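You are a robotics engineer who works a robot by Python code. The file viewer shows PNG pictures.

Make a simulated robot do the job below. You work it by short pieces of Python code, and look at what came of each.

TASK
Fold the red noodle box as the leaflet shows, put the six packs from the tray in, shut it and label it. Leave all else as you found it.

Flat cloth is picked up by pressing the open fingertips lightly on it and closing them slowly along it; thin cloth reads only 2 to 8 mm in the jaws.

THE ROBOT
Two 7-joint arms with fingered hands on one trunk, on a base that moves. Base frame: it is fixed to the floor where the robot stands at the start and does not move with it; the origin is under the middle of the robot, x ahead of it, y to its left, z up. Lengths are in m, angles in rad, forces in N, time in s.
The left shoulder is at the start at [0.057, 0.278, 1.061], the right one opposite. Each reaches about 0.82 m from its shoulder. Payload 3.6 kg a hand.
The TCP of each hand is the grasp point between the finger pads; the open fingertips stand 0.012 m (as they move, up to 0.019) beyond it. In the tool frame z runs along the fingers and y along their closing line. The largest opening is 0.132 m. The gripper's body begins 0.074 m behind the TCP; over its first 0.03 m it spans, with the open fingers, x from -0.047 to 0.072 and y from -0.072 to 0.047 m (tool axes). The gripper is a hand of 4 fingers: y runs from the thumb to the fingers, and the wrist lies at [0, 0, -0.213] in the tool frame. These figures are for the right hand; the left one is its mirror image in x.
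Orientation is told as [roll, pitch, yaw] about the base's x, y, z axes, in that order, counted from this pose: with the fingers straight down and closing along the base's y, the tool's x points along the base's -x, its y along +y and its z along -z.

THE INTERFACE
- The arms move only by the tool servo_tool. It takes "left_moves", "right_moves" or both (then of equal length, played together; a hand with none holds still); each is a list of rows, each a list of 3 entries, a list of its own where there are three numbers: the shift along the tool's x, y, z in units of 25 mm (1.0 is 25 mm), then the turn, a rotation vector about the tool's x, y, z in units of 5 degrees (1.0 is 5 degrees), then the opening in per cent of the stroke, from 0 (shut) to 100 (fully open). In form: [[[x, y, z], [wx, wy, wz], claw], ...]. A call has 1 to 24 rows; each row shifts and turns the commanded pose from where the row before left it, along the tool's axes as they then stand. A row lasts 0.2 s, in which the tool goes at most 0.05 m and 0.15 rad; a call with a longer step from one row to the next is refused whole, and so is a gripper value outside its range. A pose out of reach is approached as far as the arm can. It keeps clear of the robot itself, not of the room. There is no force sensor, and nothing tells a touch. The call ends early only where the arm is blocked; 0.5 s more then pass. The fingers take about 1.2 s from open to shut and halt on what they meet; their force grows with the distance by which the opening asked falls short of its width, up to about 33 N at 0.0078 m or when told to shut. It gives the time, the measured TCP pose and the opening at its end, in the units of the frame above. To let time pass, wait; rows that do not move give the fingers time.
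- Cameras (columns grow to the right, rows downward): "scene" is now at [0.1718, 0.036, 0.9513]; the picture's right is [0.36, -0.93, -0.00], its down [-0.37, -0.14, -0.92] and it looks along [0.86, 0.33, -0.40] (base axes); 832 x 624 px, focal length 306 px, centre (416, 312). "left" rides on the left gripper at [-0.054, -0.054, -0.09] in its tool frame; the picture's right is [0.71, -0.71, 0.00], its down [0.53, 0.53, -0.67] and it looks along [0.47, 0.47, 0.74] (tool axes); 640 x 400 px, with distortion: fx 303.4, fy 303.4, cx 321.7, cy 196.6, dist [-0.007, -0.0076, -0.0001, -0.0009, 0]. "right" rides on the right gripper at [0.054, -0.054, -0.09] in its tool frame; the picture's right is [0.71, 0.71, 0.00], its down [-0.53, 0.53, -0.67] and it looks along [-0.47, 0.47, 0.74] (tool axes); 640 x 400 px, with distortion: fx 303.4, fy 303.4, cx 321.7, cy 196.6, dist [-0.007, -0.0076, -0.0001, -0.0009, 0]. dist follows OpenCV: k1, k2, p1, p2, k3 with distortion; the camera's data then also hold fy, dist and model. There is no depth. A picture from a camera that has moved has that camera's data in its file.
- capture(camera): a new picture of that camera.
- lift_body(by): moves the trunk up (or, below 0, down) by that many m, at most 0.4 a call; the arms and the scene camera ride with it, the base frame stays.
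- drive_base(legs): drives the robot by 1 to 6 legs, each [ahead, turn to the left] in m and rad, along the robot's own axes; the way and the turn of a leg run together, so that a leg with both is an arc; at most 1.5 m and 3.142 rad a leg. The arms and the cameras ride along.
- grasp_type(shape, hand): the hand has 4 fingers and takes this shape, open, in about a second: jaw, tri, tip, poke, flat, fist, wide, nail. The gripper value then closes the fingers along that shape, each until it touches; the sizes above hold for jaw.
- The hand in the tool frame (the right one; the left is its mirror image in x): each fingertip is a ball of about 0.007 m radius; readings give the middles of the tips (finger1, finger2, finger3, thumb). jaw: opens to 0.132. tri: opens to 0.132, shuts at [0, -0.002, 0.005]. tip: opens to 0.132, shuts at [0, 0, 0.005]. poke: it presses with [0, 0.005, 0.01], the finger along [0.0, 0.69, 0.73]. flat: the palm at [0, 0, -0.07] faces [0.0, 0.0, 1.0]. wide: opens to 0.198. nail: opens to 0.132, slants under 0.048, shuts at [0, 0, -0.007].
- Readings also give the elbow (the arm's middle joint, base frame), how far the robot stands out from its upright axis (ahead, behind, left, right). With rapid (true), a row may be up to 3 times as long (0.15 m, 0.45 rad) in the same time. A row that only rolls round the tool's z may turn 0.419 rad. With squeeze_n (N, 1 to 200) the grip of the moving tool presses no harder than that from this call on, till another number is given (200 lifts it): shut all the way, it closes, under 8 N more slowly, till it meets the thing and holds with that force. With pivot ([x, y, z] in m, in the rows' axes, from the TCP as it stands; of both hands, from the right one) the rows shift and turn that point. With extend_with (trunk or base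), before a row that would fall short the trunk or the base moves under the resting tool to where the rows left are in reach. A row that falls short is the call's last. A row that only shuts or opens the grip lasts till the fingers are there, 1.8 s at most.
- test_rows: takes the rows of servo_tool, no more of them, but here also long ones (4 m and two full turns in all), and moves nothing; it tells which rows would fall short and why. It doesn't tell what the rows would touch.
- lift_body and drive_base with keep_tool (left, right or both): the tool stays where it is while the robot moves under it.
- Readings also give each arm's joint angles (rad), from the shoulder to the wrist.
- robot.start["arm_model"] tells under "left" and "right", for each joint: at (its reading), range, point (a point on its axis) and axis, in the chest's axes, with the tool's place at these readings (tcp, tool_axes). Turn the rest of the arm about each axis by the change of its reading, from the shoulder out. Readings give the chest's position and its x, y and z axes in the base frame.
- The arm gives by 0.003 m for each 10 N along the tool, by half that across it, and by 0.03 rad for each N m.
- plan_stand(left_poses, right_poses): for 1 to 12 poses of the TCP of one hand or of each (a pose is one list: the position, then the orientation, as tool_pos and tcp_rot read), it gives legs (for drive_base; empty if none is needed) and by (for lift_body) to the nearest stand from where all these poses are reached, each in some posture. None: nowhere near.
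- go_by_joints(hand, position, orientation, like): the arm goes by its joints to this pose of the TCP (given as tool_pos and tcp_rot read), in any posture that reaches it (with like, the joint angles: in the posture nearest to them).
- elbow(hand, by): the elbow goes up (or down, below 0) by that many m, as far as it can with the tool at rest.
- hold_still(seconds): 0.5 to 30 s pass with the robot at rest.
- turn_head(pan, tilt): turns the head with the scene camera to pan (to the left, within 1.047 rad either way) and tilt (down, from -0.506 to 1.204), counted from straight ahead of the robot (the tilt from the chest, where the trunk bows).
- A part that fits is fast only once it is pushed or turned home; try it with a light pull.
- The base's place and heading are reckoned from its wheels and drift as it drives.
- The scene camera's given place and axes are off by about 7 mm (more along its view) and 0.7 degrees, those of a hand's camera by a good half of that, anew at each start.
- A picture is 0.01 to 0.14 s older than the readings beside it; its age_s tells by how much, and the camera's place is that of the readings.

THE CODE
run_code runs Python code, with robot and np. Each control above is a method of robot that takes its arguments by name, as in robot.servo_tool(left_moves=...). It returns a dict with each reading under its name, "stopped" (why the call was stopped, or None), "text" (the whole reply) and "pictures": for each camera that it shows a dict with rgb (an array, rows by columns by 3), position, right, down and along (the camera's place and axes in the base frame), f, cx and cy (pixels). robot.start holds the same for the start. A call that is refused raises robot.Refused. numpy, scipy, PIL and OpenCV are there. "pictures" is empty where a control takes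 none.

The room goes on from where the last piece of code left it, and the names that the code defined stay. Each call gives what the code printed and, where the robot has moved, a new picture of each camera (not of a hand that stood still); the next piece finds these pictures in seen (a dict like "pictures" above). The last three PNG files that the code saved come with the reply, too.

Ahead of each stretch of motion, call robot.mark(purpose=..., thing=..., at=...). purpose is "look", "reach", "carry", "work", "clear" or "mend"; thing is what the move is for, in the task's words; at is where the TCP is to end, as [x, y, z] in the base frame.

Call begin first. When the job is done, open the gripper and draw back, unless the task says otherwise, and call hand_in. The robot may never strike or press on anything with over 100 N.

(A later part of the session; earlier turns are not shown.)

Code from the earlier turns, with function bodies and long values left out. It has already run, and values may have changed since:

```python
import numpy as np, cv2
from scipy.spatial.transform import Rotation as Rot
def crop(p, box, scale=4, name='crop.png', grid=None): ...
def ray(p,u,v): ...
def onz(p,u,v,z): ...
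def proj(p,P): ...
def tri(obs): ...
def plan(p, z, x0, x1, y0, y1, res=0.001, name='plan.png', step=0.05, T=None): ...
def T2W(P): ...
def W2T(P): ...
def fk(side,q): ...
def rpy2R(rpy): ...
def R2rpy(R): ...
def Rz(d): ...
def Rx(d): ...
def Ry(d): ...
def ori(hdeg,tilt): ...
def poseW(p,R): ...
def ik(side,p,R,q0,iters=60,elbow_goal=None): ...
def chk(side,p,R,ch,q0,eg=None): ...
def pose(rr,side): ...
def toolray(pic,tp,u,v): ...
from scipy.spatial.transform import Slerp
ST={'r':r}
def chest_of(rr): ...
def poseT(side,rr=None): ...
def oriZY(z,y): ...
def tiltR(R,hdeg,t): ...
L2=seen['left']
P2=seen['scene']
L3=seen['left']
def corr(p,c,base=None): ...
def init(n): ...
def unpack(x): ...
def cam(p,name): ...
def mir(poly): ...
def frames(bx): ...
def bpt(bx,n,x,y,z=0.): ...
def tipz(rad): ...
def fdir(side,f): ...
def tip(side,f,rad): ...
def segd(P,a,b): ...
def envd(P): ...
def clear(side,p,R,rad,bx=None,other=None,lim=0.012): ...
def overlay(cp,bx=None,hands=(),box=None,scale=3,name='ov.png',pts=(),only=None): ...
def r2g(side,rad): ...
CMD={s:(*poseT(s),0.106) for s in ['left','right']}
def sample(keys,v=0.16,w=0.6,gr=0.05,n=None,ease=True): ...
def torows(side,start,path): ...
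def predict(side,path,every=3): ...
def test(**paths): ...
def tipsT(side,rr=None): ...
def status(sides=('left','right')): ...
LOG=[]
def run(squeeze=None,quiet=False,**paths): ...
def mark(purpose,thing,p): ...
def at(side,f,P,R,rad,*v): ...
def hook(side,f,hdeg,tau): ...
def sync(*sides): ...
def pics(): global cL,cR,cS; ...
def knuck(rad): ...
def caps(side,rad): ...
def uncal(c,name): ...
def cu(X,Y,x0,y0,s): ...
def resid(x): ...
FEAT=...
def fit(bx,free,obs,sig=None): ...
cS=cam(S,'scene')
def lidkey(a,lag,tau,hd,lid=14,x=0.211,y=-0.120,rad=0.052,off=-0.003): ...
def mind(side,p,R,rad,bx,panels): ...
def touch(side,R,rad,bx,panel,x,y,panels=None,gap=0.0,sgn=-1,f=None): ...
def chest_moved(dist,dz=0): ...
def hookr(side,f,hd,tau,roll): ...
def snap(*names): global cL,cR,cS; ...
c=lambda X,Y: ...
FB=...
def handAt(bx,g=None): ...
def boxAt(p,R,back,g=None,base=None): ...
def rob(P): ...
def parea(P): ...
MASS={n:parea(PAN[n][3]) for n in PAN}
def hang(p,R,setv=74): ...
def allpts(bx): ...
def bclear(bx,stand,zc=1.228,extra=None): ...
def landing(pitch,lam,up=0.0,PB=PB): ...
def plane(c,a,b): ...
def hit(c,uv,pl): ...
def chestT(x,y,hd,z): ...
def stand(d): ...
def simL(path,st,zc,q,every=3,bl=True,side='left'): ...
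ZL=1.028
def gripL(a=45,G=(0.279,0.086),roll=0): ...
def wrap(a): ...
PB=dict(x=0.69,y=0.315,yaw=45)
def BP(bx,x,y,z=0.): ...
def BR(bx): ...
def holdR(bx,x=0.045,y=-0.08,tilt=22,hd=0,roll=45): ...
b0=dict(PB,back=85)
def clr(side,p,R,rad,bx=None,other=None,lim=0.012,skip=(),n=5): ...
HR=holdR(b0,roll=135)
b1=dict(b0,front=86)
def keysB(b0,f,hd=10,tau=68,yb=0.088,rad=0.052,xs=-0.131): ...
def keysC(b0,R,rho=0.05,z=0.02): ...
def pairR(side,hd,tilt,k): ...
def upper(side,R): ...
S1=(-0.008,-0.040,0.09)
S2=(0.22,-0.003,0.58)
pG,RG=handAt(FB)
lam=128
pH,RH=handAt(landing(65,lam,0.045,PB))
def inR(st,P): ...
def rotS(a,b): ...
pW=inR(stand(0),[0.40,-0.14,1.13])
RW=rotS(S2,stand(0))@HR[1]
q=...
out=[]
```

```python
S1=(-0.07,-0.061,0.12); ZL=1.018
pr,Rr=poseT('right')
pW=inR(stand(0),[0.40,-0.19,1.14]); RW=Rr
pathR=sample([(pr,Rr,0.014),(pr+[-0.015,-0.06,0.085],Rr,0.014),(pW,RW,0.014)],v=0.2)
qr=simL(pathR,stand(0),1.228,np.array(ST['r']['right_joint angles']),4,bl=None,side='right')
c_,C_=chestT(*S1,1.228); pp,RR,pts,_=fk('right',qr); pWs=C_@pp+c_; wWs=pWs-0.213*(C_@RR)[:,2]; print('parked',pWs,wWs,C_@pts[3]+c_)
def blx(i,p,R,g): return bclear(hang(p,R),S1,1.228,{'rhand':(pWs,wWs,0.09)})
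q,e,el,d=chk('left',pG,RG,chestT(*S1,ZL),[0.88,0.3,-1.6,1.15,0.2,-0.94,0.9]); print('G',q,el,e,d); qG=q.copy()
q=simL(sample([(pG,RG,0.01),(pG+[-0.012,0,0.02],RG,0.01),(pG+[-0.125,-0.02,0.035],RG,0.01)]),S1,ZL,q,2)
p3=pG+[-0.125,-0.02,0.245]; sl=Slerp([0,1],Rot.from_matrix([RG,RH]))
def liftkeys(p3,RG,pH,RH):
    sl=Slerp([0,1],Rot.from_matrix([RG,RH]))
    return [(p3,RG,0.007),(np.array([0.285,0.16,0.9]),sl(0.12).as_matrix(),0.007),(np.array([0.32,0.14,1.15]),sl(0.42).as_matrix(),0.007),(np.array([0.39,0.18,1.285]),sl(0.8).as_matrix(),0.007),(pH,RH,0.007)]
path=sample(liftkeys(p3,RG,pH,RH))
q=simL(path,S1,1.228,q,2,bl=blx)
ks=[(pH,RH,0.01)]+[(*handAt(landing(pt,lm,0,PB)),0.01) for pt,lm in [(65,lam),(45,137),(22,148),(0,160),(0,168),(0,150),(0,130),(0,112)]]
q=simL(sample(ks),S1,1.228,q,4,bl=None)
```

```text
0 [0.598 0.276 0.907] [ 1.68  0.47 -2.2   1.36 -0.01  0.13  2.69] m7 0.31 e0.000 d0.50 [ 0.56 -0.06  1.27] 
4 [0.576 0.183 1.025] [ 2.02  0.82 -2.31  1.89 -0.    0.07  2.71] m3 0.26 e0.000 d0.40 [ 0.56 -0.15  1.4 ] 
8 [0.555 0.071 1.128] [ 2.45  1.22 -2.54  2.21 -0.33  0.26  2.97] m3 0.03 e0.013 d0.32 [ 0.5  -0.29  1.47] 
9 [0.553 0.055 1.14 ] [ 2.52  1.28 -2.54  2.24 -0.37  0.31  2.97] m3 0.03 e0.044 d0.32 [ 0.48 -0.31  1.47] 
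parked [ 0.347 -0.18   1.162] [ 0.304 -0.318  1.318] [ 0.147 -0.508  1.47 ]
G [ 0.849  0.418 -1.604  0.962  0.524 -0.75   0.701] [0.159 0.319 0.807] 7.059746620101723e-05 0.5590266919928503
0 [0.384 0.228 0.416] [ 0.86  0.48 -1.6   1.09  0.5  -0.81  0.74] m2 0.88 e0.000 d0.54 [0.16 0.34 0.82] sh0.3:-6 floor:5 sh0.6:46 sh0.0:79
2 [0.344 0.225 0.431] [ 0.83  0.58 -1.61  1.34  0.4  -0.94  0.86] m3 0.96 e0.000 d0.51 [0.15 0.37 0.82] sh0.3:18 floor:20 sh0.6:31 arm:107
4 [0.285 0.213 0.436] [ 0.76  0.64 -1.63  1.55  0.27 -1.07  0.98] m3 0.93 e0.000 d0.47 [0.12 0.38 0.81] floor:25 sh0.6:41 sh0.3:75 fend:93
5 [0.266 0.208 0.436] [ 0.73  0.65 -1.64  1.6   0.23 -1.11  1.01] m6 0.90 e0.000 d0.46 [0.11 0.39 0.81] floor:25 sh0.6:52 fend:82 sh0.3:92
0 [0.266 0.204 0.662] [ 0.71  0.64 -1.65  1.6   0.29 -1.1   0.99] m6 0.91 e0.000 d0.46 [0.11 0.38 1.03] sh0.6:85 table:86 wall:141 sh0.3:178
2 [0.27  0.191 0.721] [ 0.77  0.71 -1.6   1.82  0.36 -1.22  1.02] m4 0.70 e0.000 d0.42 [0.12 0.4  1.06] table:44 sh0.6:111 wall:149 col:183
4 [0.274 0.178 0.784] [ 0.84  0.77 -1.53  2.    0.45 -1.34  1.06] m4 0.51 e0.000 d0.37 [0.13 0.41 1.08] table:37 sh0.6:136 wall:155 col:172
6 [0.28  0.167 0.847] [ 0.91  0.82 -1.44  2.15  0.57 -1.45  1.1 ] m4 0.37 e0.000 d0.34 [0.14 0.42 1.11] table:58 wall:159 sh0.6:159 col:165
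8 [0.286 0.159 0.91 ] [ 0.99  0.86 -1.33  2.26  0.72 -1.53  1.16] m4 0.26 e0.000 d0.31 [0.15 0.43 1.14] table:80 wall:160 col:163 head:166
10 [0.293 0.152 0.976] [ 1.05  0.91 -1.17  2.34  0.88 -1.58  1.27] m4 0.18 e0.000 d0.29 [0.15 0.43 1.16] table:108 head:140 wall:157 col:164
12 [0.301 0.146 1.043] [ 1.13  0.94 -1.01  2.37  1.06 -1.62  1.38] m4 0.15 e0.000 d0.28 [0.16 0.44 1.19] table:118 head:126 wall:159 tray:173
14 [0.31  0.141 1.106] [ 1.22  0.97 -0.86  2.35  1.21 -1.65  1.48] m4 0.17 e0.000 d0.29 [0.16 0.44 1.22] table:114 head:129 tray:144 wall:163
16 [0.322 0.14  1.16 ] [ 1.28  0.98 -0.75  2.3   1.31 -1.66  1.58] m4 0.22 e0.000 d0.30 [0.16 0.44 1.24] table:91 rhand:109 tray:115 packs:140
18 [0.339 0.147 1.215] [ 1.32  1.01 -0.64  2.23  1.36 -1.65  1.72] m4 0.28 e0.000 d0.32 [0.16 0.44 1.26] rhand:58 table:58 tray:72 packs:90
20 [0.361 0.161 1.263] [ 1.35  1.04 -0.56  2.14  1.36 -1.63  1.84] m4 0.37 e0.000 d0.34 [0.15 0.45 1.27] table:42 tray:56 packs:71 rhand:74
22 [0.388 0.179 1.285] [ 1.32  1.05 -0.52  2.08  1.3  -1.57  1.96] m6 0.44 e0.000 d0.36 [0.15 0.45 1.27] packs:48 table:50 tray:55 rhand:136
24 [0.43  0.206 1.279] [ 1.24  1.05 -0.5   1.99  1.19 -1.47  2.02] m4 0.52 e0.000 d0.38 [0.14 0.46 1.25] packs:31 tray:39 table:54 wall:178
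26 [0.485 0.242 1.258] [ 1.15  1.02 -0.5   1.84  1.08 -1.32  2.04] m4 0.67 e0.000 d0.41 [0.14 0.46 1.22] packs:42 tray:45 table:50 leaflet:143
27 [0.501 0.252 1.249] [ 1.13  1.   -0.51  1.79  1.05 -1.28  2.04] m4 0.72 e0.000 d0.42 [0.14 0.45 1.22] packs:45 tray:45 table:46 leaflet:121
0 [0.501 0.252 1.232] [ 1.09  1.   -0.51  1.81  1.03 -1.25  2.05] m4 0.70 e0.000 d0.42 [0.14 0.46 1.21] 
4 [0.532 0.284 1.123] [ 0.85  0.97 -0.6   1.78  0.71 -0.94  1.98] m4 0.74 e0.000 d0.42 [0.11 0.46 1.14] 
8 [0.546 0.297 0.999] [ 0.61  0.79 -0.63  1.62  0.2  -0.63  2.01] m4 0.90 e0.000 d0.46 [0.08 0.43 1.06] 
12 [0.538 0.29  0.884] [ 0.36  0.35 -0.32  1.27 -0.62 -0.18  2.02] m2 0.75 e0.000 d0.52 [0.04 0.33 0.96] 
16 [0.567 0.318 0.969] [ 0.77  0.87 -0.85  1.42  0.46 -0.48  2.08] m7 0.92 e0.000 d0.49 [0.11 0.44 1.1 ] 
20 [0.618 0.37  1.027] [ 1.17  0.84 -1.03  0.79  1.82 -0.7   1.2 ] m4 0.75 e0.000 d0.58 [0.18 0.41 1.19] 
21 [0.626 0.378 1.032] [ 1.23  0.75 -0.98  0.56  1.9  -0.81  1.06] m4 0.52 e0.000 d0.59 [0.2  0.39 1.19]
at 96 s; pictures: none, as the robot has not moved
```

```python
print('bin',tri([(cam(P2,'scene'),803,450),(cam(L2,'left'),333,248)]),tri([(cam(P2,'scene'),725,455),(cam(L2,'left'),336,226)]))
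def jpath(side,qa,qb,ch,n=7,bx=None,rad=0.03):
    c_,C_=ch
    for s in np.linspace(0,1,n):
        pp,RR,pts,_=fk(side,qa+(qb-qa)*s); p=C_@pp+c_; R=C_@RR
        print('%.2f'%s,p,'wrist',p-0.213*R[:,2],'elbow',C_@pts[3]+c_,clr(side,p,R,rad,bx,lim=0.04))
ch0=chest_of(ST['r'])
pW=inR(stand(0),[0.40,-0.18,1.12]); RW=rotS(S2,stand(0))@HR[1]
qW,e,el,d=chk('right',pW,RW,ch0,[1.7,0.9,-1.3,2.1,-1.5,1.5,1.5]); print(qW,e,el,d)
q1,e,el,d=chk('right',pr+[-0.01,-0.02,0.06],Rr,ch0,np.array(ST['r']['right_joint angles']))
jpath('right',q1,qW,ch0,rad=0.014)
c_,C_=chestT(*S1,ZL); pp,RR,pts,_=fk('right',qW); print('low',C_@pp+c_,C_@pts[3]+c_)
pP=pG-0.11*RG[:,2]+[0,0,0.21]; qP,e,el,d=chk('left',pP,RG,chestT(*S1,1.228),[0.8,0.6,-1.6,1.4,0.3,-1.0,0.8]); print(qP,e,el,d)
jpath('left',np.array(ST['r']['left_joint angles']),qP,chestT(*S1,1.228),bx=FB)
```

```text
bin (array([ 0.53 , -0.416,  0.845]), [14.4028193430624, 7.445155145225862]) (array([ 0.554, -0.37 ,  0.801]), [0.240902167283827, 0.16419508325966647])
[ 1.627  1.159 -1.281  2.291 -1.669  1.386  2.099] 2.87833254936876e-05 [ 0.579 -0.263  1.332] 0.3014952700425134
0.00 [0.59  0.266 0.951] wrist [0.602 0.13  1.114] elbow [ 0.562 -0.074  1.316] 
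0.17 [0.513 0.246 0.977] wrist [0.581 0.123 1.137] elbow [ 0.573 -0.103  1.318] 
0.33 [0.462 0.208 1.007] wrist [0.562 0.113 1.168] elbow [ 0.581 -0.133  1.32 ] 
0.50 [0.443 0.164 1.031] wrist [0.545 0.097 1.206] elbow [ 0.586 -0.165  1.323] 
0.67 [0.456 0.122 1.051] wrist [0.528 0.075 1.246] elbow [ 0.587 -0.197  1.325] 
0.83 [0.495 0.09  1.076] wrist [0.509 0.046 1.284] elbow [ 0.585 -0.23   1.328] 
1.00 [0.548 0.064 1.12 ] wrist [0.488 0.011 1.317] elbow [ 0.579 -0.263  1.332] 
low [ 0.36  -0.189  0.879] [ 0.279 -0.501  1.1  ]
[ 0.846  0.635 -1.541  1.517  0.51  -1.084  0.779] 8.927696891036362e-05 [0.141 0.379 1.064] 0.47591978078395486
0.00 [0.364 0.171 0.878] wrist [0.214 0.26  1.   ] elbow [-0.012  0.441  1.015] 
0.17 [0.346 0.082 0.898] wrist [0.227 0.237 0.982] elbow [0.016 0.432 1.017] 
0.33 [0.359 0.045 0.926] wrist [0.237 0.215 0.964] elbow [0.043 0.423 1.021] 
0.50 [0.399 0.053 0.917] wrist [0.245 0.197 0.948] elbow [0.069 0.413 1.028] 
0.67 [0.43  0.09  0.859] wrist [0.253 0.184 0.932] elbow [0.094 0.402 1.037] 
0.83 [0.417 0.146 0.775] wrist [0.262 0.176 0.918] elbow [0.118 0.391 1.049] 
1.00 [0.35  0.21  0.712] wrist [0.272 0.174 0.907] elbow [0.141 0.379 1.064]
at 96 s; pictures: none, as the robot has not moved
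```

```python
def gbj(side,p,R,q=None):
    w=poseW(p,R); kw={} if q is None else {'like':[float(v) for v in q]}
    rr=robot.go_by_joints(hand=side,position=w[:3],orientation=w[3:],**kw); ST['r']=rr; LOG.append(rr)
    print('stopped',rr['stopped']); CMD[side]=(*poseT(side),CMD[side][2]); print('err mm',((poseT(side)[0]-p)*1000).round(1)); status([side])
def after(rr):
    ST['r']=rr; LOG.append(rr); sync(); print('stopped',rr['stopped'],'stand',curstand(),'chest z',rr['chest position'][2]); status()
def curstand():
    x,y,h=ST['r']['robot x, y, heading']; p=W2T([x,y,0]); return (round(float(p[0]),4),round(float(p[1]),4),round(h+0.2245,4))
mark('mend','red noodle box (fallen blank): right hand out of the way',pW)
run(right=sample([CMD['right'][:3],(pr+[-0.02,-0.015,0.06],Rr,0.014)],v=0.15))
gbj('right',pW,RW,qW)
mark('mend','red noodle box (fallen blank): room to pick it up',[0.364,0.171,0.878])
after(robot.drive_base(legs=[[-0.11,0.0],[-0.09,-0.40]]))
```

```text
right p [0.579 0.271 0.95 ] dev mm [-1.2 -0.7 -1. ] rot dev deg [-0.  0.  0.] open 0.014 elbow [ 0.559 -0.067  1.322] q [ 1.83  0.51 -2.23  1.53  0.05  0.08  2.72]
stopped None
err mm [-0.   0.1  0.3]
right p [0.548 0.064 1.12 ] dev mm [0. 0. 0.] rot dev deg [0. 0. 0.] open 0.014 elbow [ 0.582 -0.264  1.323] q [ 1.59  1.15 -1.24  2.29 -1.68  1.42  2.1 ]
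stopped None stand (-0.0667, -0.0519, 0.1135) chest z 1.2304
left p [0.37  0.177 0.874] dev mm [0. 0. 0.] rot dev deg [0. 0. 0.] open 0.0228 elbow [-0.005  0.451  1.019] q [ 0.26  0.81 -0.71  1.99 -2.66  0.65  0.95]
right p [ 0.352 -0.184  1.119] dev mm [0. 0. 0.] rot dev deg [0. 0. 0.] open 0.014 elbow [ 0.255 -0.497  1.326] q [ 1.59  1.15 -1.24  2.29 -1.68  1.42  2.1 ]
at 103 s; pictures: scene, right, left
```

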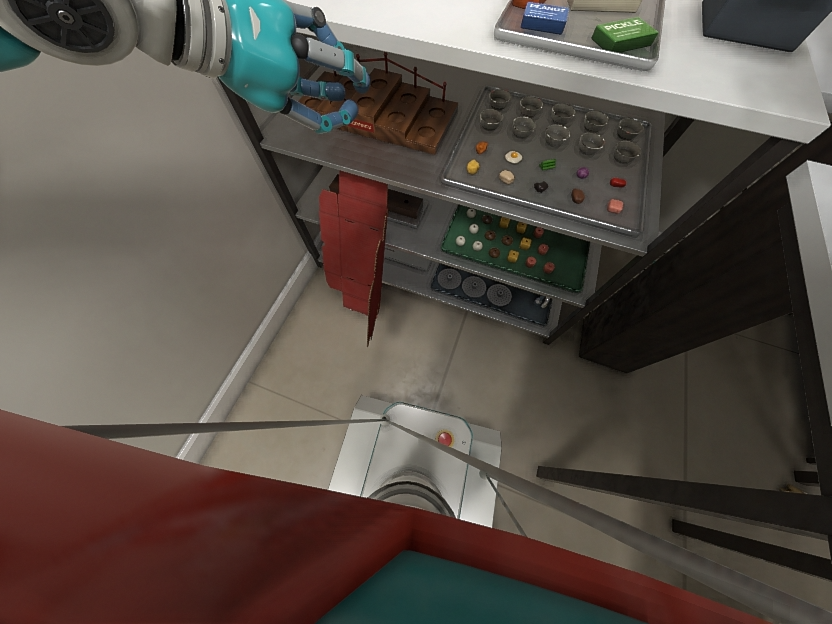

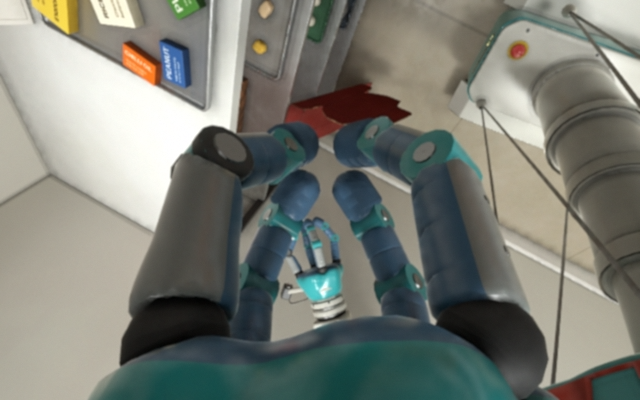

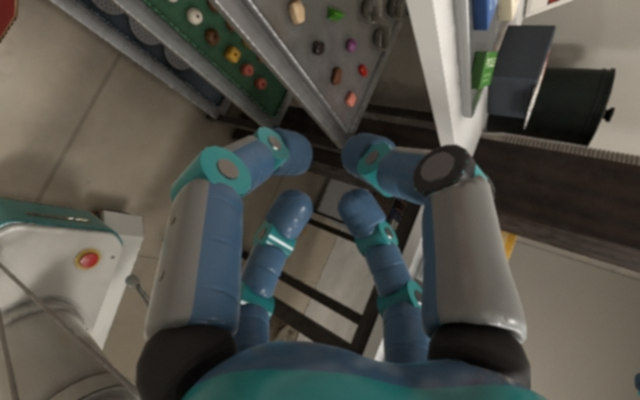

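```python
pics()
overlay(cS,FB,box=(300,160,420,360),scale=6,name='a.png'); crop(cS,(300,160,420,360),6,'b.png',20)
overlay(cR,FB,box=(270,70,430,150),scale=8,name='c.png')
```

```text
at 103 s; pictures: a.png, b.png, c.png
```

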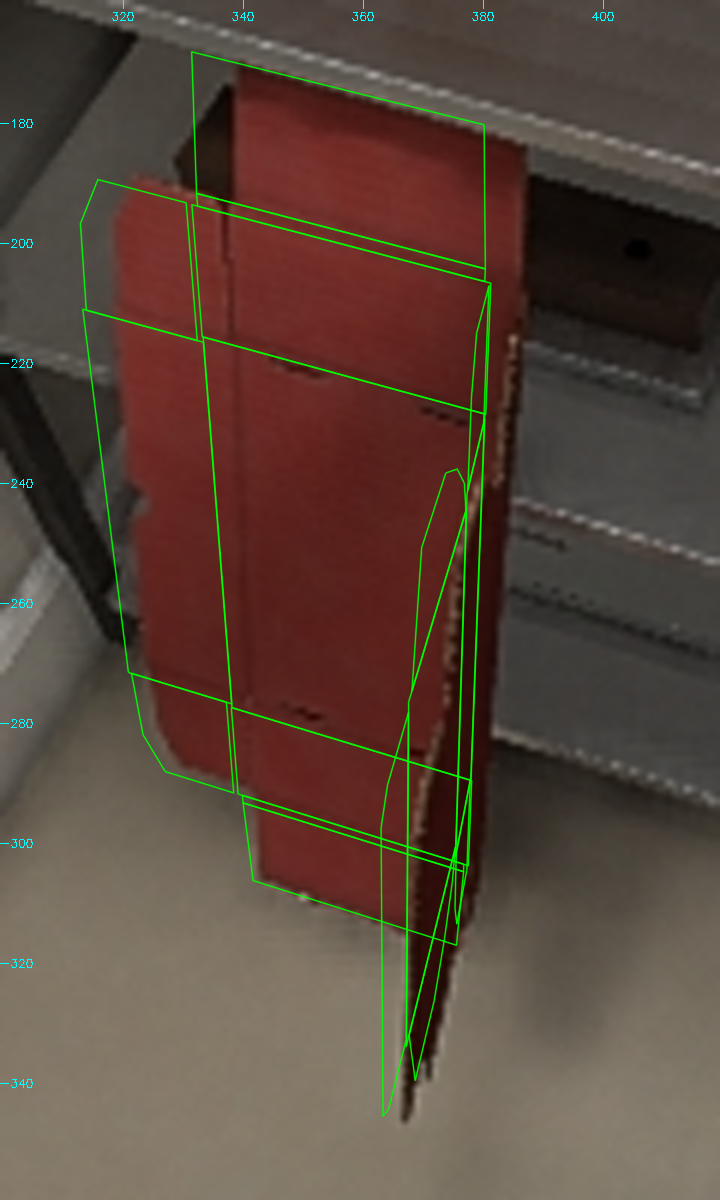

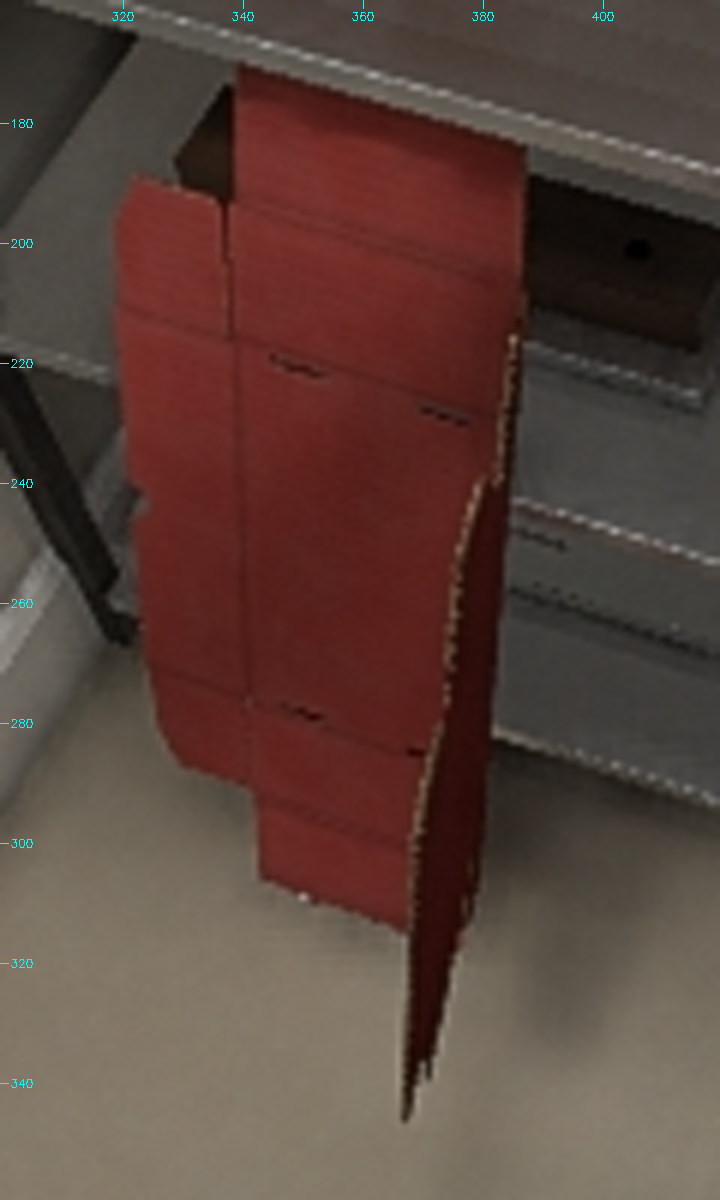

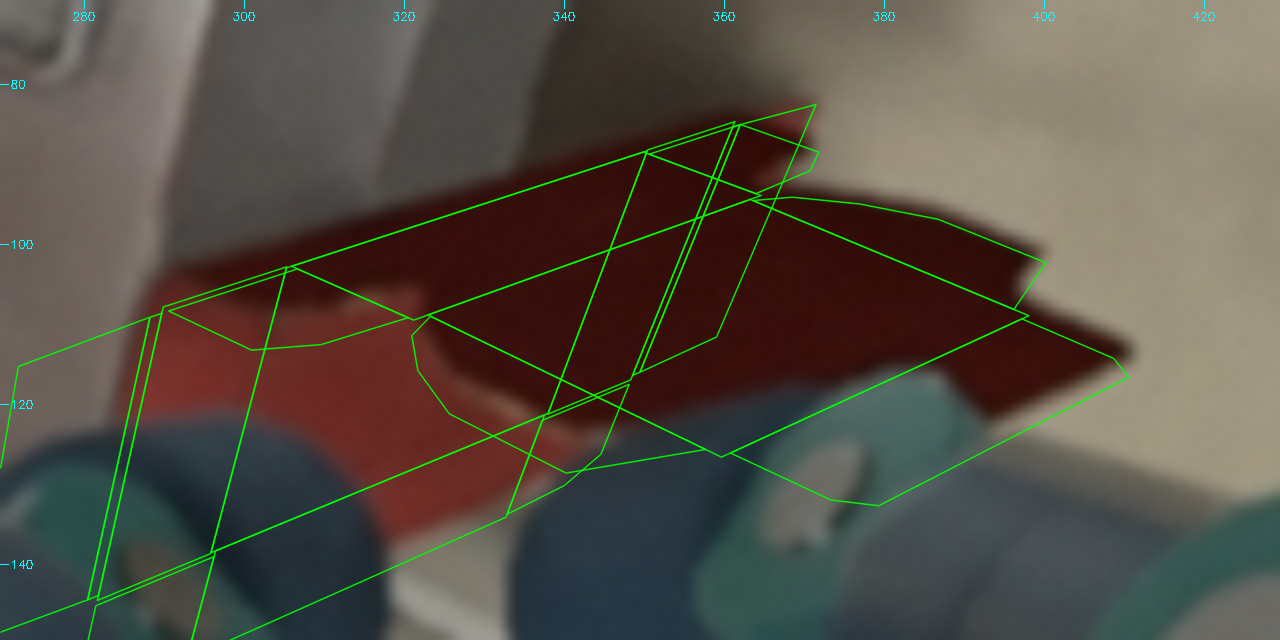

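```python
print(FEAT)
s_=lambda X,Y: cu(X,Y,300,160,6); r_=lambda X,Y: cu(X,Y,270,70,8)
oS={('efL',-0.127,0.187):s_(134,174),('efL',-0.08,0.187):s_(219,197),('base',-0.04,0.112):s_(296,366),('base',0.04,0.112):s_(445,414),('base',-0.04,-0.112):s_(301,713),('iR',-0.071,-0.2587):s_(260,878),('tuck',0.3535,0.09):s_(406,1122),('ebL',0.08,0.187):s_(526,290)}
oR={('dR',0.2675,-0.165):r_(1046,250),('tuck',0.3535,-0.09):r_(1134,355),('lid',0.2945,-0.105):r_(1018,292),('iR',0.071,-0.2587):r_(815,98),('ebL',0.08,0.187):r_(170,274),('lid',0.147,0.1075):r_(428,288)}
FB2=fit(FB,['x','y','dz','yaw','pitch','roll','back'],[(cS,oS),(cR,oR)])
overlay(cS,FB2,box=(300,160,420,360),scale=6,name='a.png'); overlay(cR,FB2,box=(270,70,430,150),scale=8,name='c.png')
print(handAt(FB2),pG)
F=frames(FB2); print('COM',sum((F[n][0]@MASS[n][1]+F[n][1])*MASS[n][0] for n in F)/sum(m[0] for m in MASS.values()),bpt(FB2,'iR',0.071,-0.2587))
```

```text
{'LWf': ('iL', -0.071, 0.2587), 'LWb': ('iL', 0.071, 0.2587), 'RWf': ('iR', -0.071, -0.2587), 'RWb': ('iR', 0.071, -0.2587), 'LFe': ('efL', -0.127, 0.187), 'LFe2': ('efL', -0.1397, 0.162), 'RFe': ('efR', -0.127, -0.187), 'RFe2': ('efR', -0.1397, -0.162), 'RBe': ('ebR', 0.127, -0.187), 'RBe2': ('ebR', 0.1397, -0.162), 'LBe': ('ebL', 0.127, 0.187), 'LBe2': ('ebL', 0.1397, 0.162), 'sRf': ('base', -0.0405, -0.1118), 'sRb': ('base', 0.0405, -0.1118), 'sLf': ('base', -0.0405, 0.1118), 'sLb': ('base', 0.0405, 0.1118), 'nL': ('front', -0.1445, 0.011), 'nR': ('front', -0.1445, -0.011), 'bFR': ('base', -0.0785, -0.1162), 'bFL': ('base', -0.0785, 0.1162), 'bBR': ('base', 0.0775, -0.1165), 'bBL': ('base', 0.0775, 0.1165), 'V': ('lid', 0.1455, -0.1085), 'VL': ('lid', 0.1455, 0.1085), 'Df': ('dR', 0.2665, -0.1645), 'Df2': ('dR', 0.2095, -0.1645), 'DLf': ('dL', 0.2665, 0.1645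), 'DLf2': ('dL', 0.2095, 0.1645), 'fTR': ('front', -0.1445, -0.1158), 'fTL': ('front', -0.1445, 0.1158), 'lTR': ('lid', 0.2945, -0.1075), 'lTL': ('lid', 0.2945, 0.1075), 'oRf': ('oR', -0.077, -0.1868), 'oRb': ('oR', 0.077, -0.1868), 'oLf': ('oL', -0.077, 0.1868), 'oLb': ('oL', 0.077, 0.1868), 'bTR': ('back', 0.1455, -0.1158), 'bTL': ('back', 0.1455, 0.1158)}
{'x': 0.543, 'y': 0.3473, 'dz': -0.5983, 'yaw': -89.3302, 'pitch': 0.921, 'roll': 68.2282, 'back': 74.5197, 'lid': 1.9482} res [ -0.7  -0.    0.    0.5   0.2   0.   -0.1  -0.5   0.1  -0.3  -0.   -0.9   0.5 -47.2  -0.6   0.5   0.   -0.2  -0.1   0.4   1.4   0.9  -0.4  -0.5   0.4  -0.3   1.1  -0.6]
(array([0.392, 0.216, 0.398]), array([[ 0.474,  0.797,  0.374],
       [ 0.804, -0.565,  0.184],
       [ 0.358,  0.213, -0.909]])) [0.391 0.228 0.401]
COM [0.493 0.313 0.262] [0.448 0.279 0.001]
at 103 s; pictures: a.png, c.png
```

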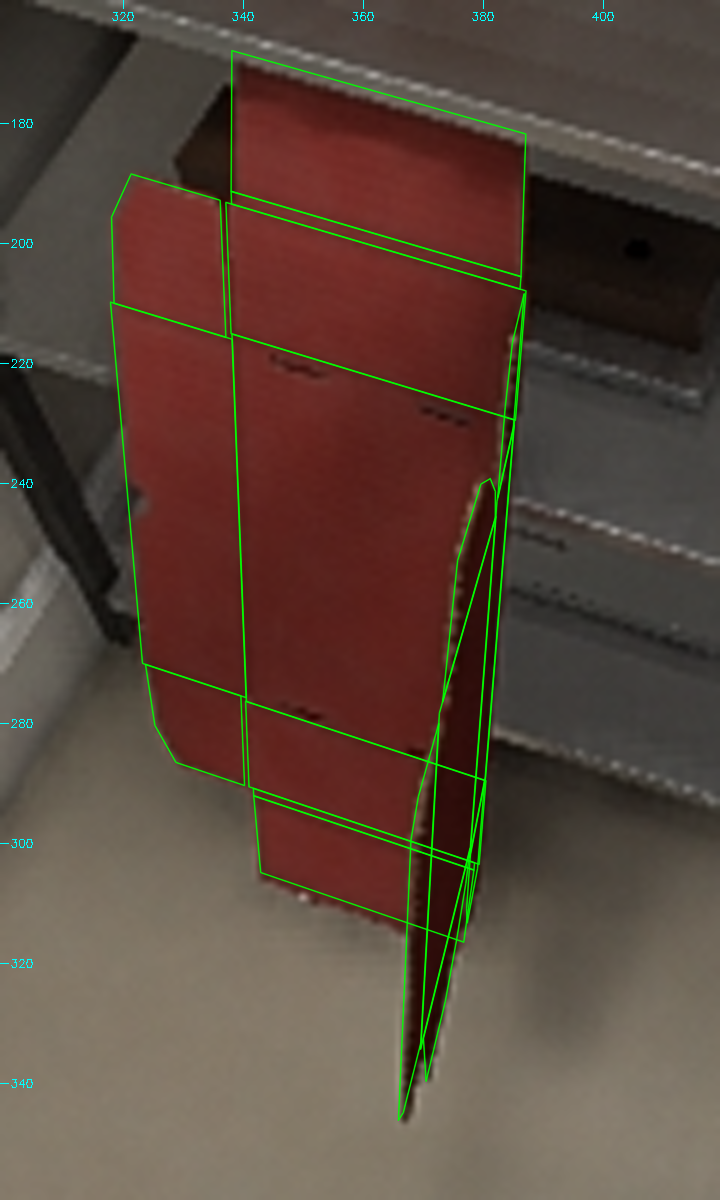

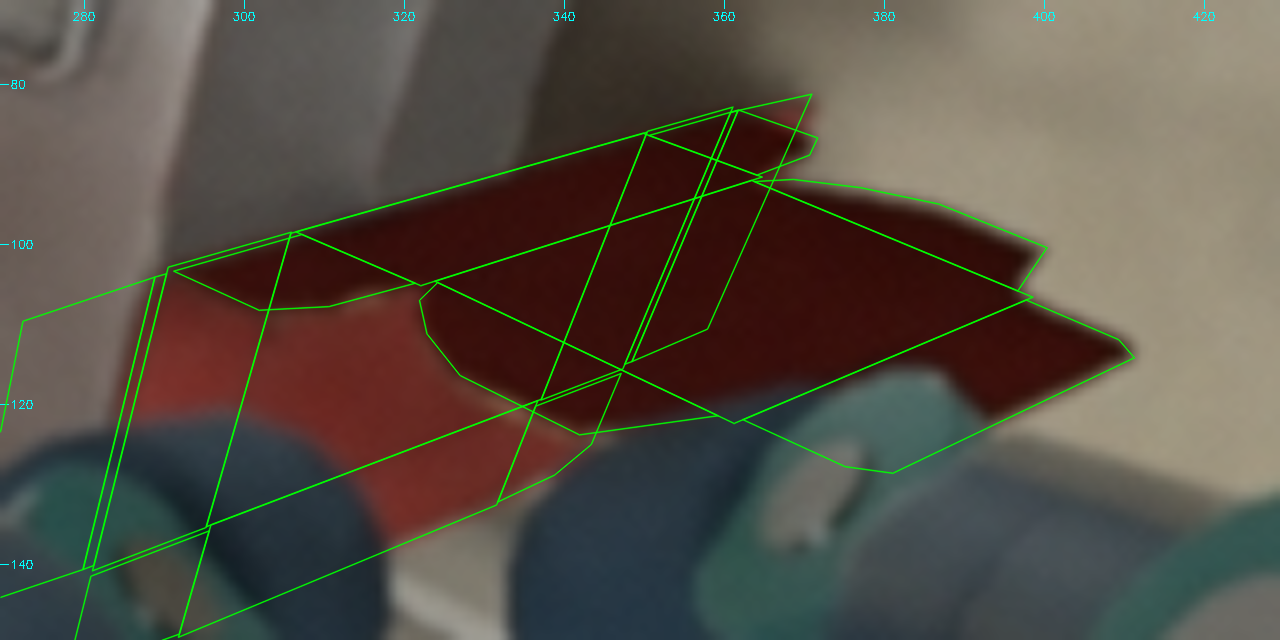

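```python
oS[('tuck',0.3535,-0.09)]=oS.pop(('tuck',0.3535,0.09))
FB2=fit(FB2,['x','y','dz','yaw','pitch','roll','back'],[(cS,oS),(cR,oR)])
pG,RG=handAt(FB2); S1=curstand()
pP=pG-0.125*RG[:,2]+[0,0,0.21]; qP,e,el,d=chk('left',pP,RG,chest_of(ST['r']),[0.8,0.6,-1.55,1.5,0.4,-1.0,0.8]); print(qP,e,el,d)
mark('mend','red noodle box (fallen blank): reach for its lid',pG)
gbj('left',pP,RG,qP)
after(robot.lift_body(by=-0.21))
```

```text
{'x': 0.5433, 'y': 0.3479, 'dz': -0.5989, 'yaw': -89.4146, 'pitch': 0.6423, 'roll': 67.5471, 'back': 73.5957, 'lid': 1.9482} res [-0.5 -0.2  0.1  0.3  0.3 -0.1 -0.2 -0.7 -0.  -0.  -0.2 -0.4 -0.6  0.1 -0.4 -0.7  0.3 -0.5 -0.1 -0.2  1.4  0.4  0.2 -0.2 -0.2 -0.4  0.6 -0.8]
[ 0.855  0.584 -1.535  1.55   0.503 -1.19   0.807] 4.21278618819852e-05 [0.156 0.373 1.061] 0.4697391342632841
stopped None
err mm [-1.  -0.6  0.2]
left p [0.349 0.19  0.724] dev mm [0. 0. 0.] rot dev deg [0. 0. 0.] open 0.0228 elbow [0.147 0.374 1.055] q [ 0.82  0.58 -1.48  1.55  0.48 -1.21  0.77]
stopped None stand (-0.0667, -0.0519, 0.1135) chest z 1.0228
left p [0.35  0.191 0.513] dev mm [0. 0. 0.] rot dev deg [0. 0. 0.] open 0.0228 elbow [0.095 0.366 0.779] q [ 0.56  0.52 -1.04  1.62  0.24 -1.37  0.46]
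right p [ 0.352 -0.184  0.91 ] dev mm [0. 0. 0.] rot dev deg [0. 0. 0.] open 0.014 elbow [ 0.289 -0.49   1.039] q [ 1.36  1.05 -0.84  2.35 -1.75  1.71  2.12]
at 111 s; pictures: scene, right, left
```

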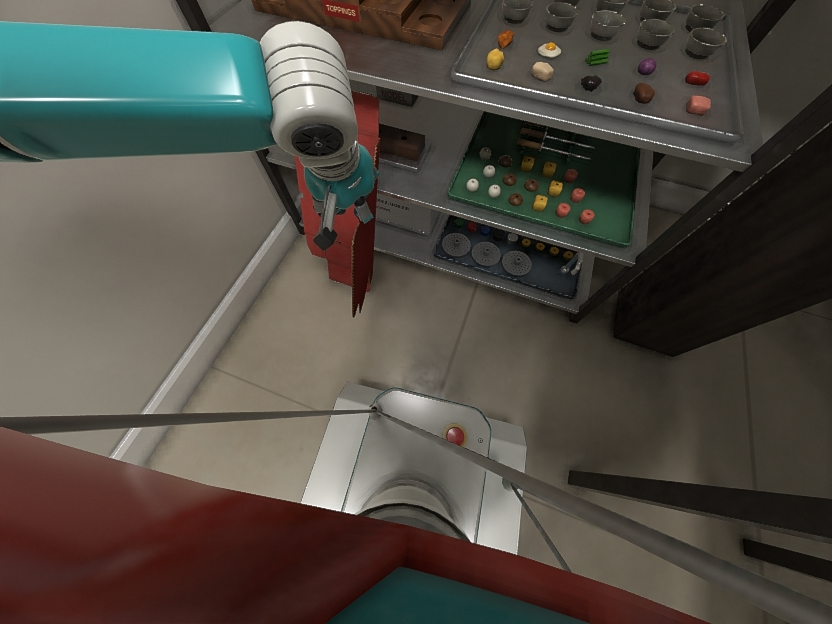

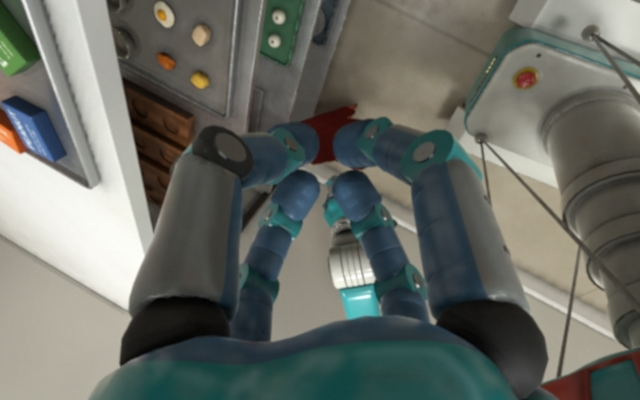

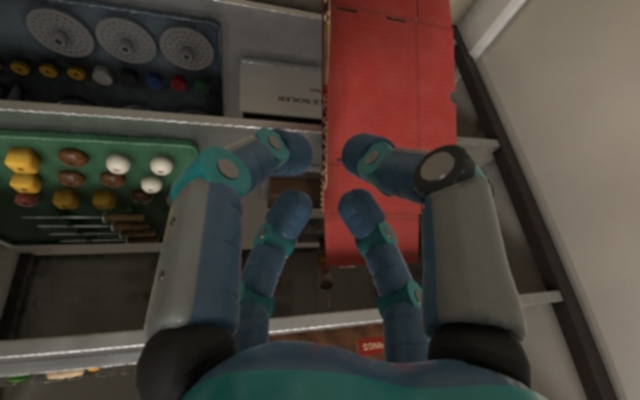

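```python
pics()
overlay(cL,FB2,hands=[('left',*poseT('left'),0.018)],box=(270,0,480,300),scale=4,name='a.png'); overlay(cS,FB2,box=(290,80,400,330),scale=5,name='b.png')
pa=sample([CMD['left'][:3],(pG-0.075*RG[:,2],RG,0.036),(pG,RG,0.036)],v=0.1)
print(test(left=pa)); predict('left',pa)
for k in pa: print(clr('left',*k,FB2,lim=0.03))
```

```text
every row is in reach
left fingertips at the last pose, as now bent (base frame): [[0.424, 0.109, 0.389], [0.447, 0.108, 0.399], [0.446, 0.133, 0.402], [0.423, 0.134, 0.392]]
l 0 [0.353 0.193 0.504] [ 0.56  0.5  -1.04  1.56  0.23 -1.33  0.45] err 0.0000 d 0.468 [0.09 0.36 0.78]
l 3 [0.373 0.203 0.456] [ 0.58  0.42 -1.06  1.3   0.22 -1.14  0.42] err 0.0000 d 0.514 [0.1  0.34 0.77]
l 6 [0.392 0.213 0.408] [ 0.63  0.31 -1.07  0.95  0.23 -0.92  0.38] err 0.0000 d 0.561 [0.12 0.3  0.77]
l 7 [0.395 0.214 0.399] [ 0.64  0.28 -1.07  0.87  0.24 -0.87  0.37] err 0.0000 d 0.569 [0.12 0.29 0.77]


f1t/tuck:27
tht/tuck:18 f3t/dL:29
tht/tuck:15 f3t/dL:19 f3t/lid:27
tht/tuck:15 f3t/dL:16 f3t/lid:19
tht/tuck:16 f3t/dL:16 f3t/lid:16
f3t/lid:16 tht/tuck:16 f3t/dL:16
at 111 s; pictures: scene, a.png, b.png
```

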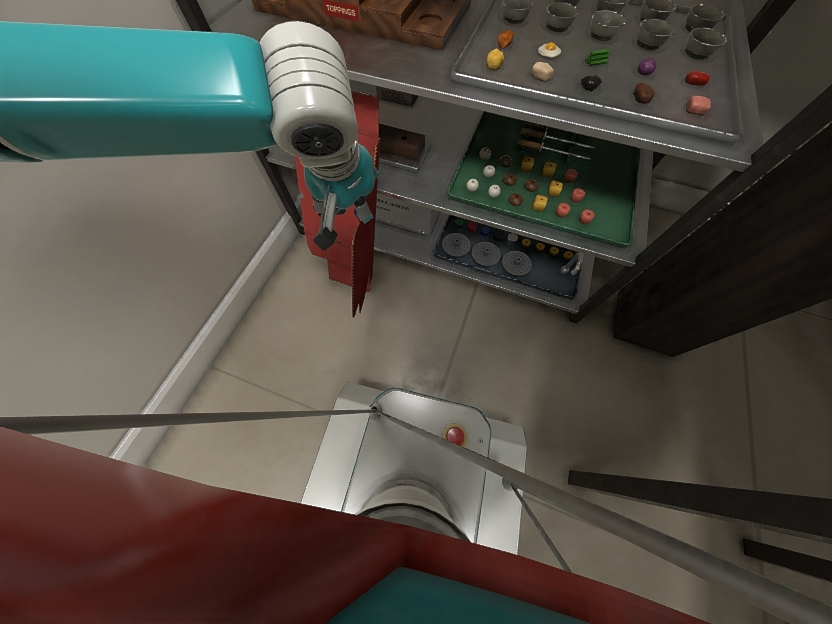

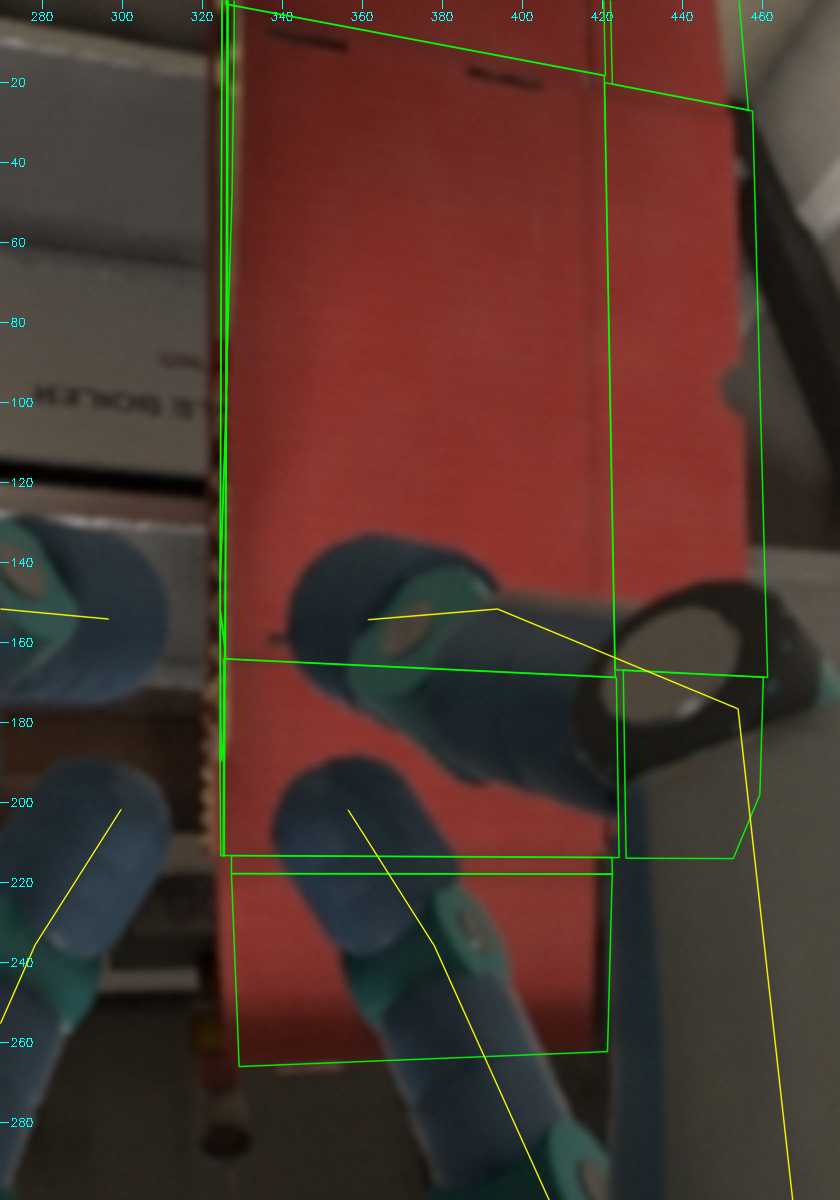

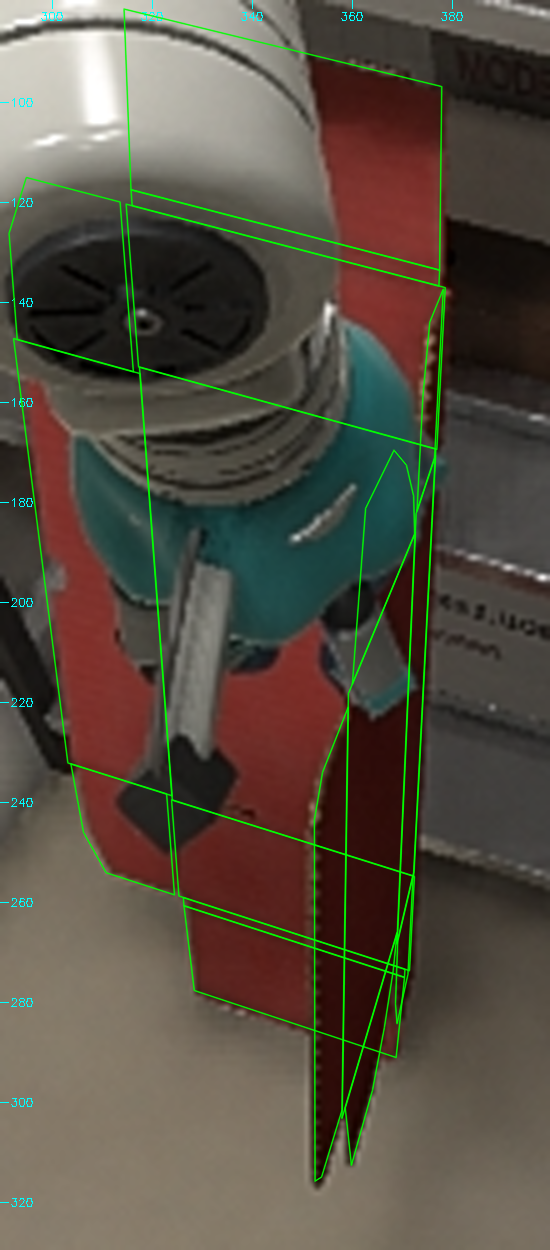

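```python
mark('mend','red noodle box (fallen blank): pinch its lid',pG)
run(left=pa+[(pG,RG,0.022),(pG,RG,0.007)],squeeze=200)
print(np.array(ST['r']['left_fingertips']))
```

```text
left p [0.395 0.215 0.399] dev mm [-0.1  0.8 -0.3] rot dev deg [ 0.06  0.04 -0.03] open 0.0214 elbow [0.115 0.297 0.768] q [ 0.63  0.28 -1.06  0.89  0.23 -0.88  0.36]
[[-0.006  0.     0.001]
 [-0.001  0.007  0.001]
 [ 0.009  0.001  0.001]
 [-0.    -0.008 -0.001]]
at 116 s; pictures: scene, left
```

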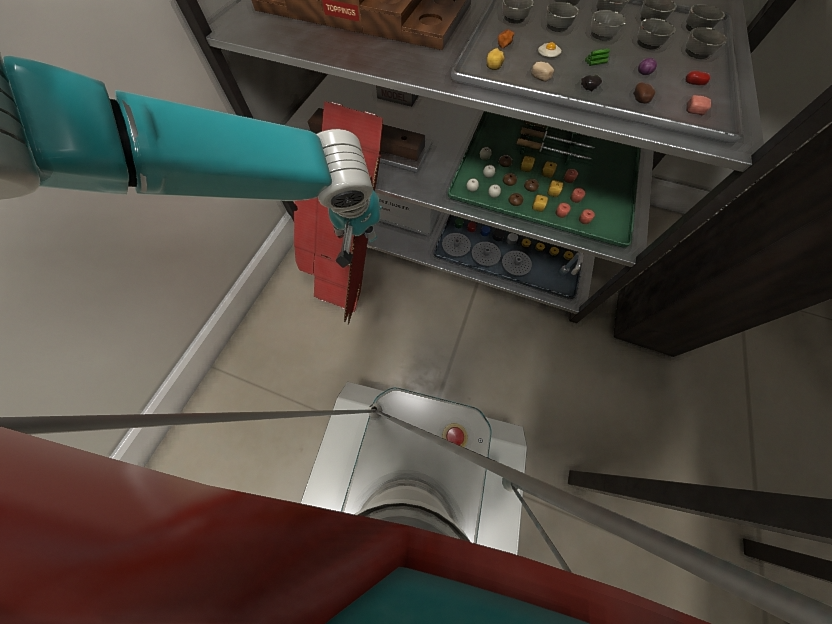

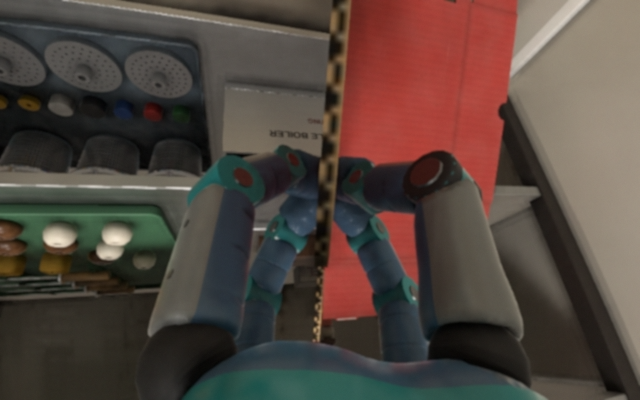

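```python
pics()
crop(cS,(280,90,400,335),5,'a.png',20); crop(cL,(280,0,540,400),3,'b.png',20); overlay(cS,FB2,box=(280,90,400,335),scale=5,name='c.png')
```

```text
at 116 s; pictures: a.png, b.png, c.png
```

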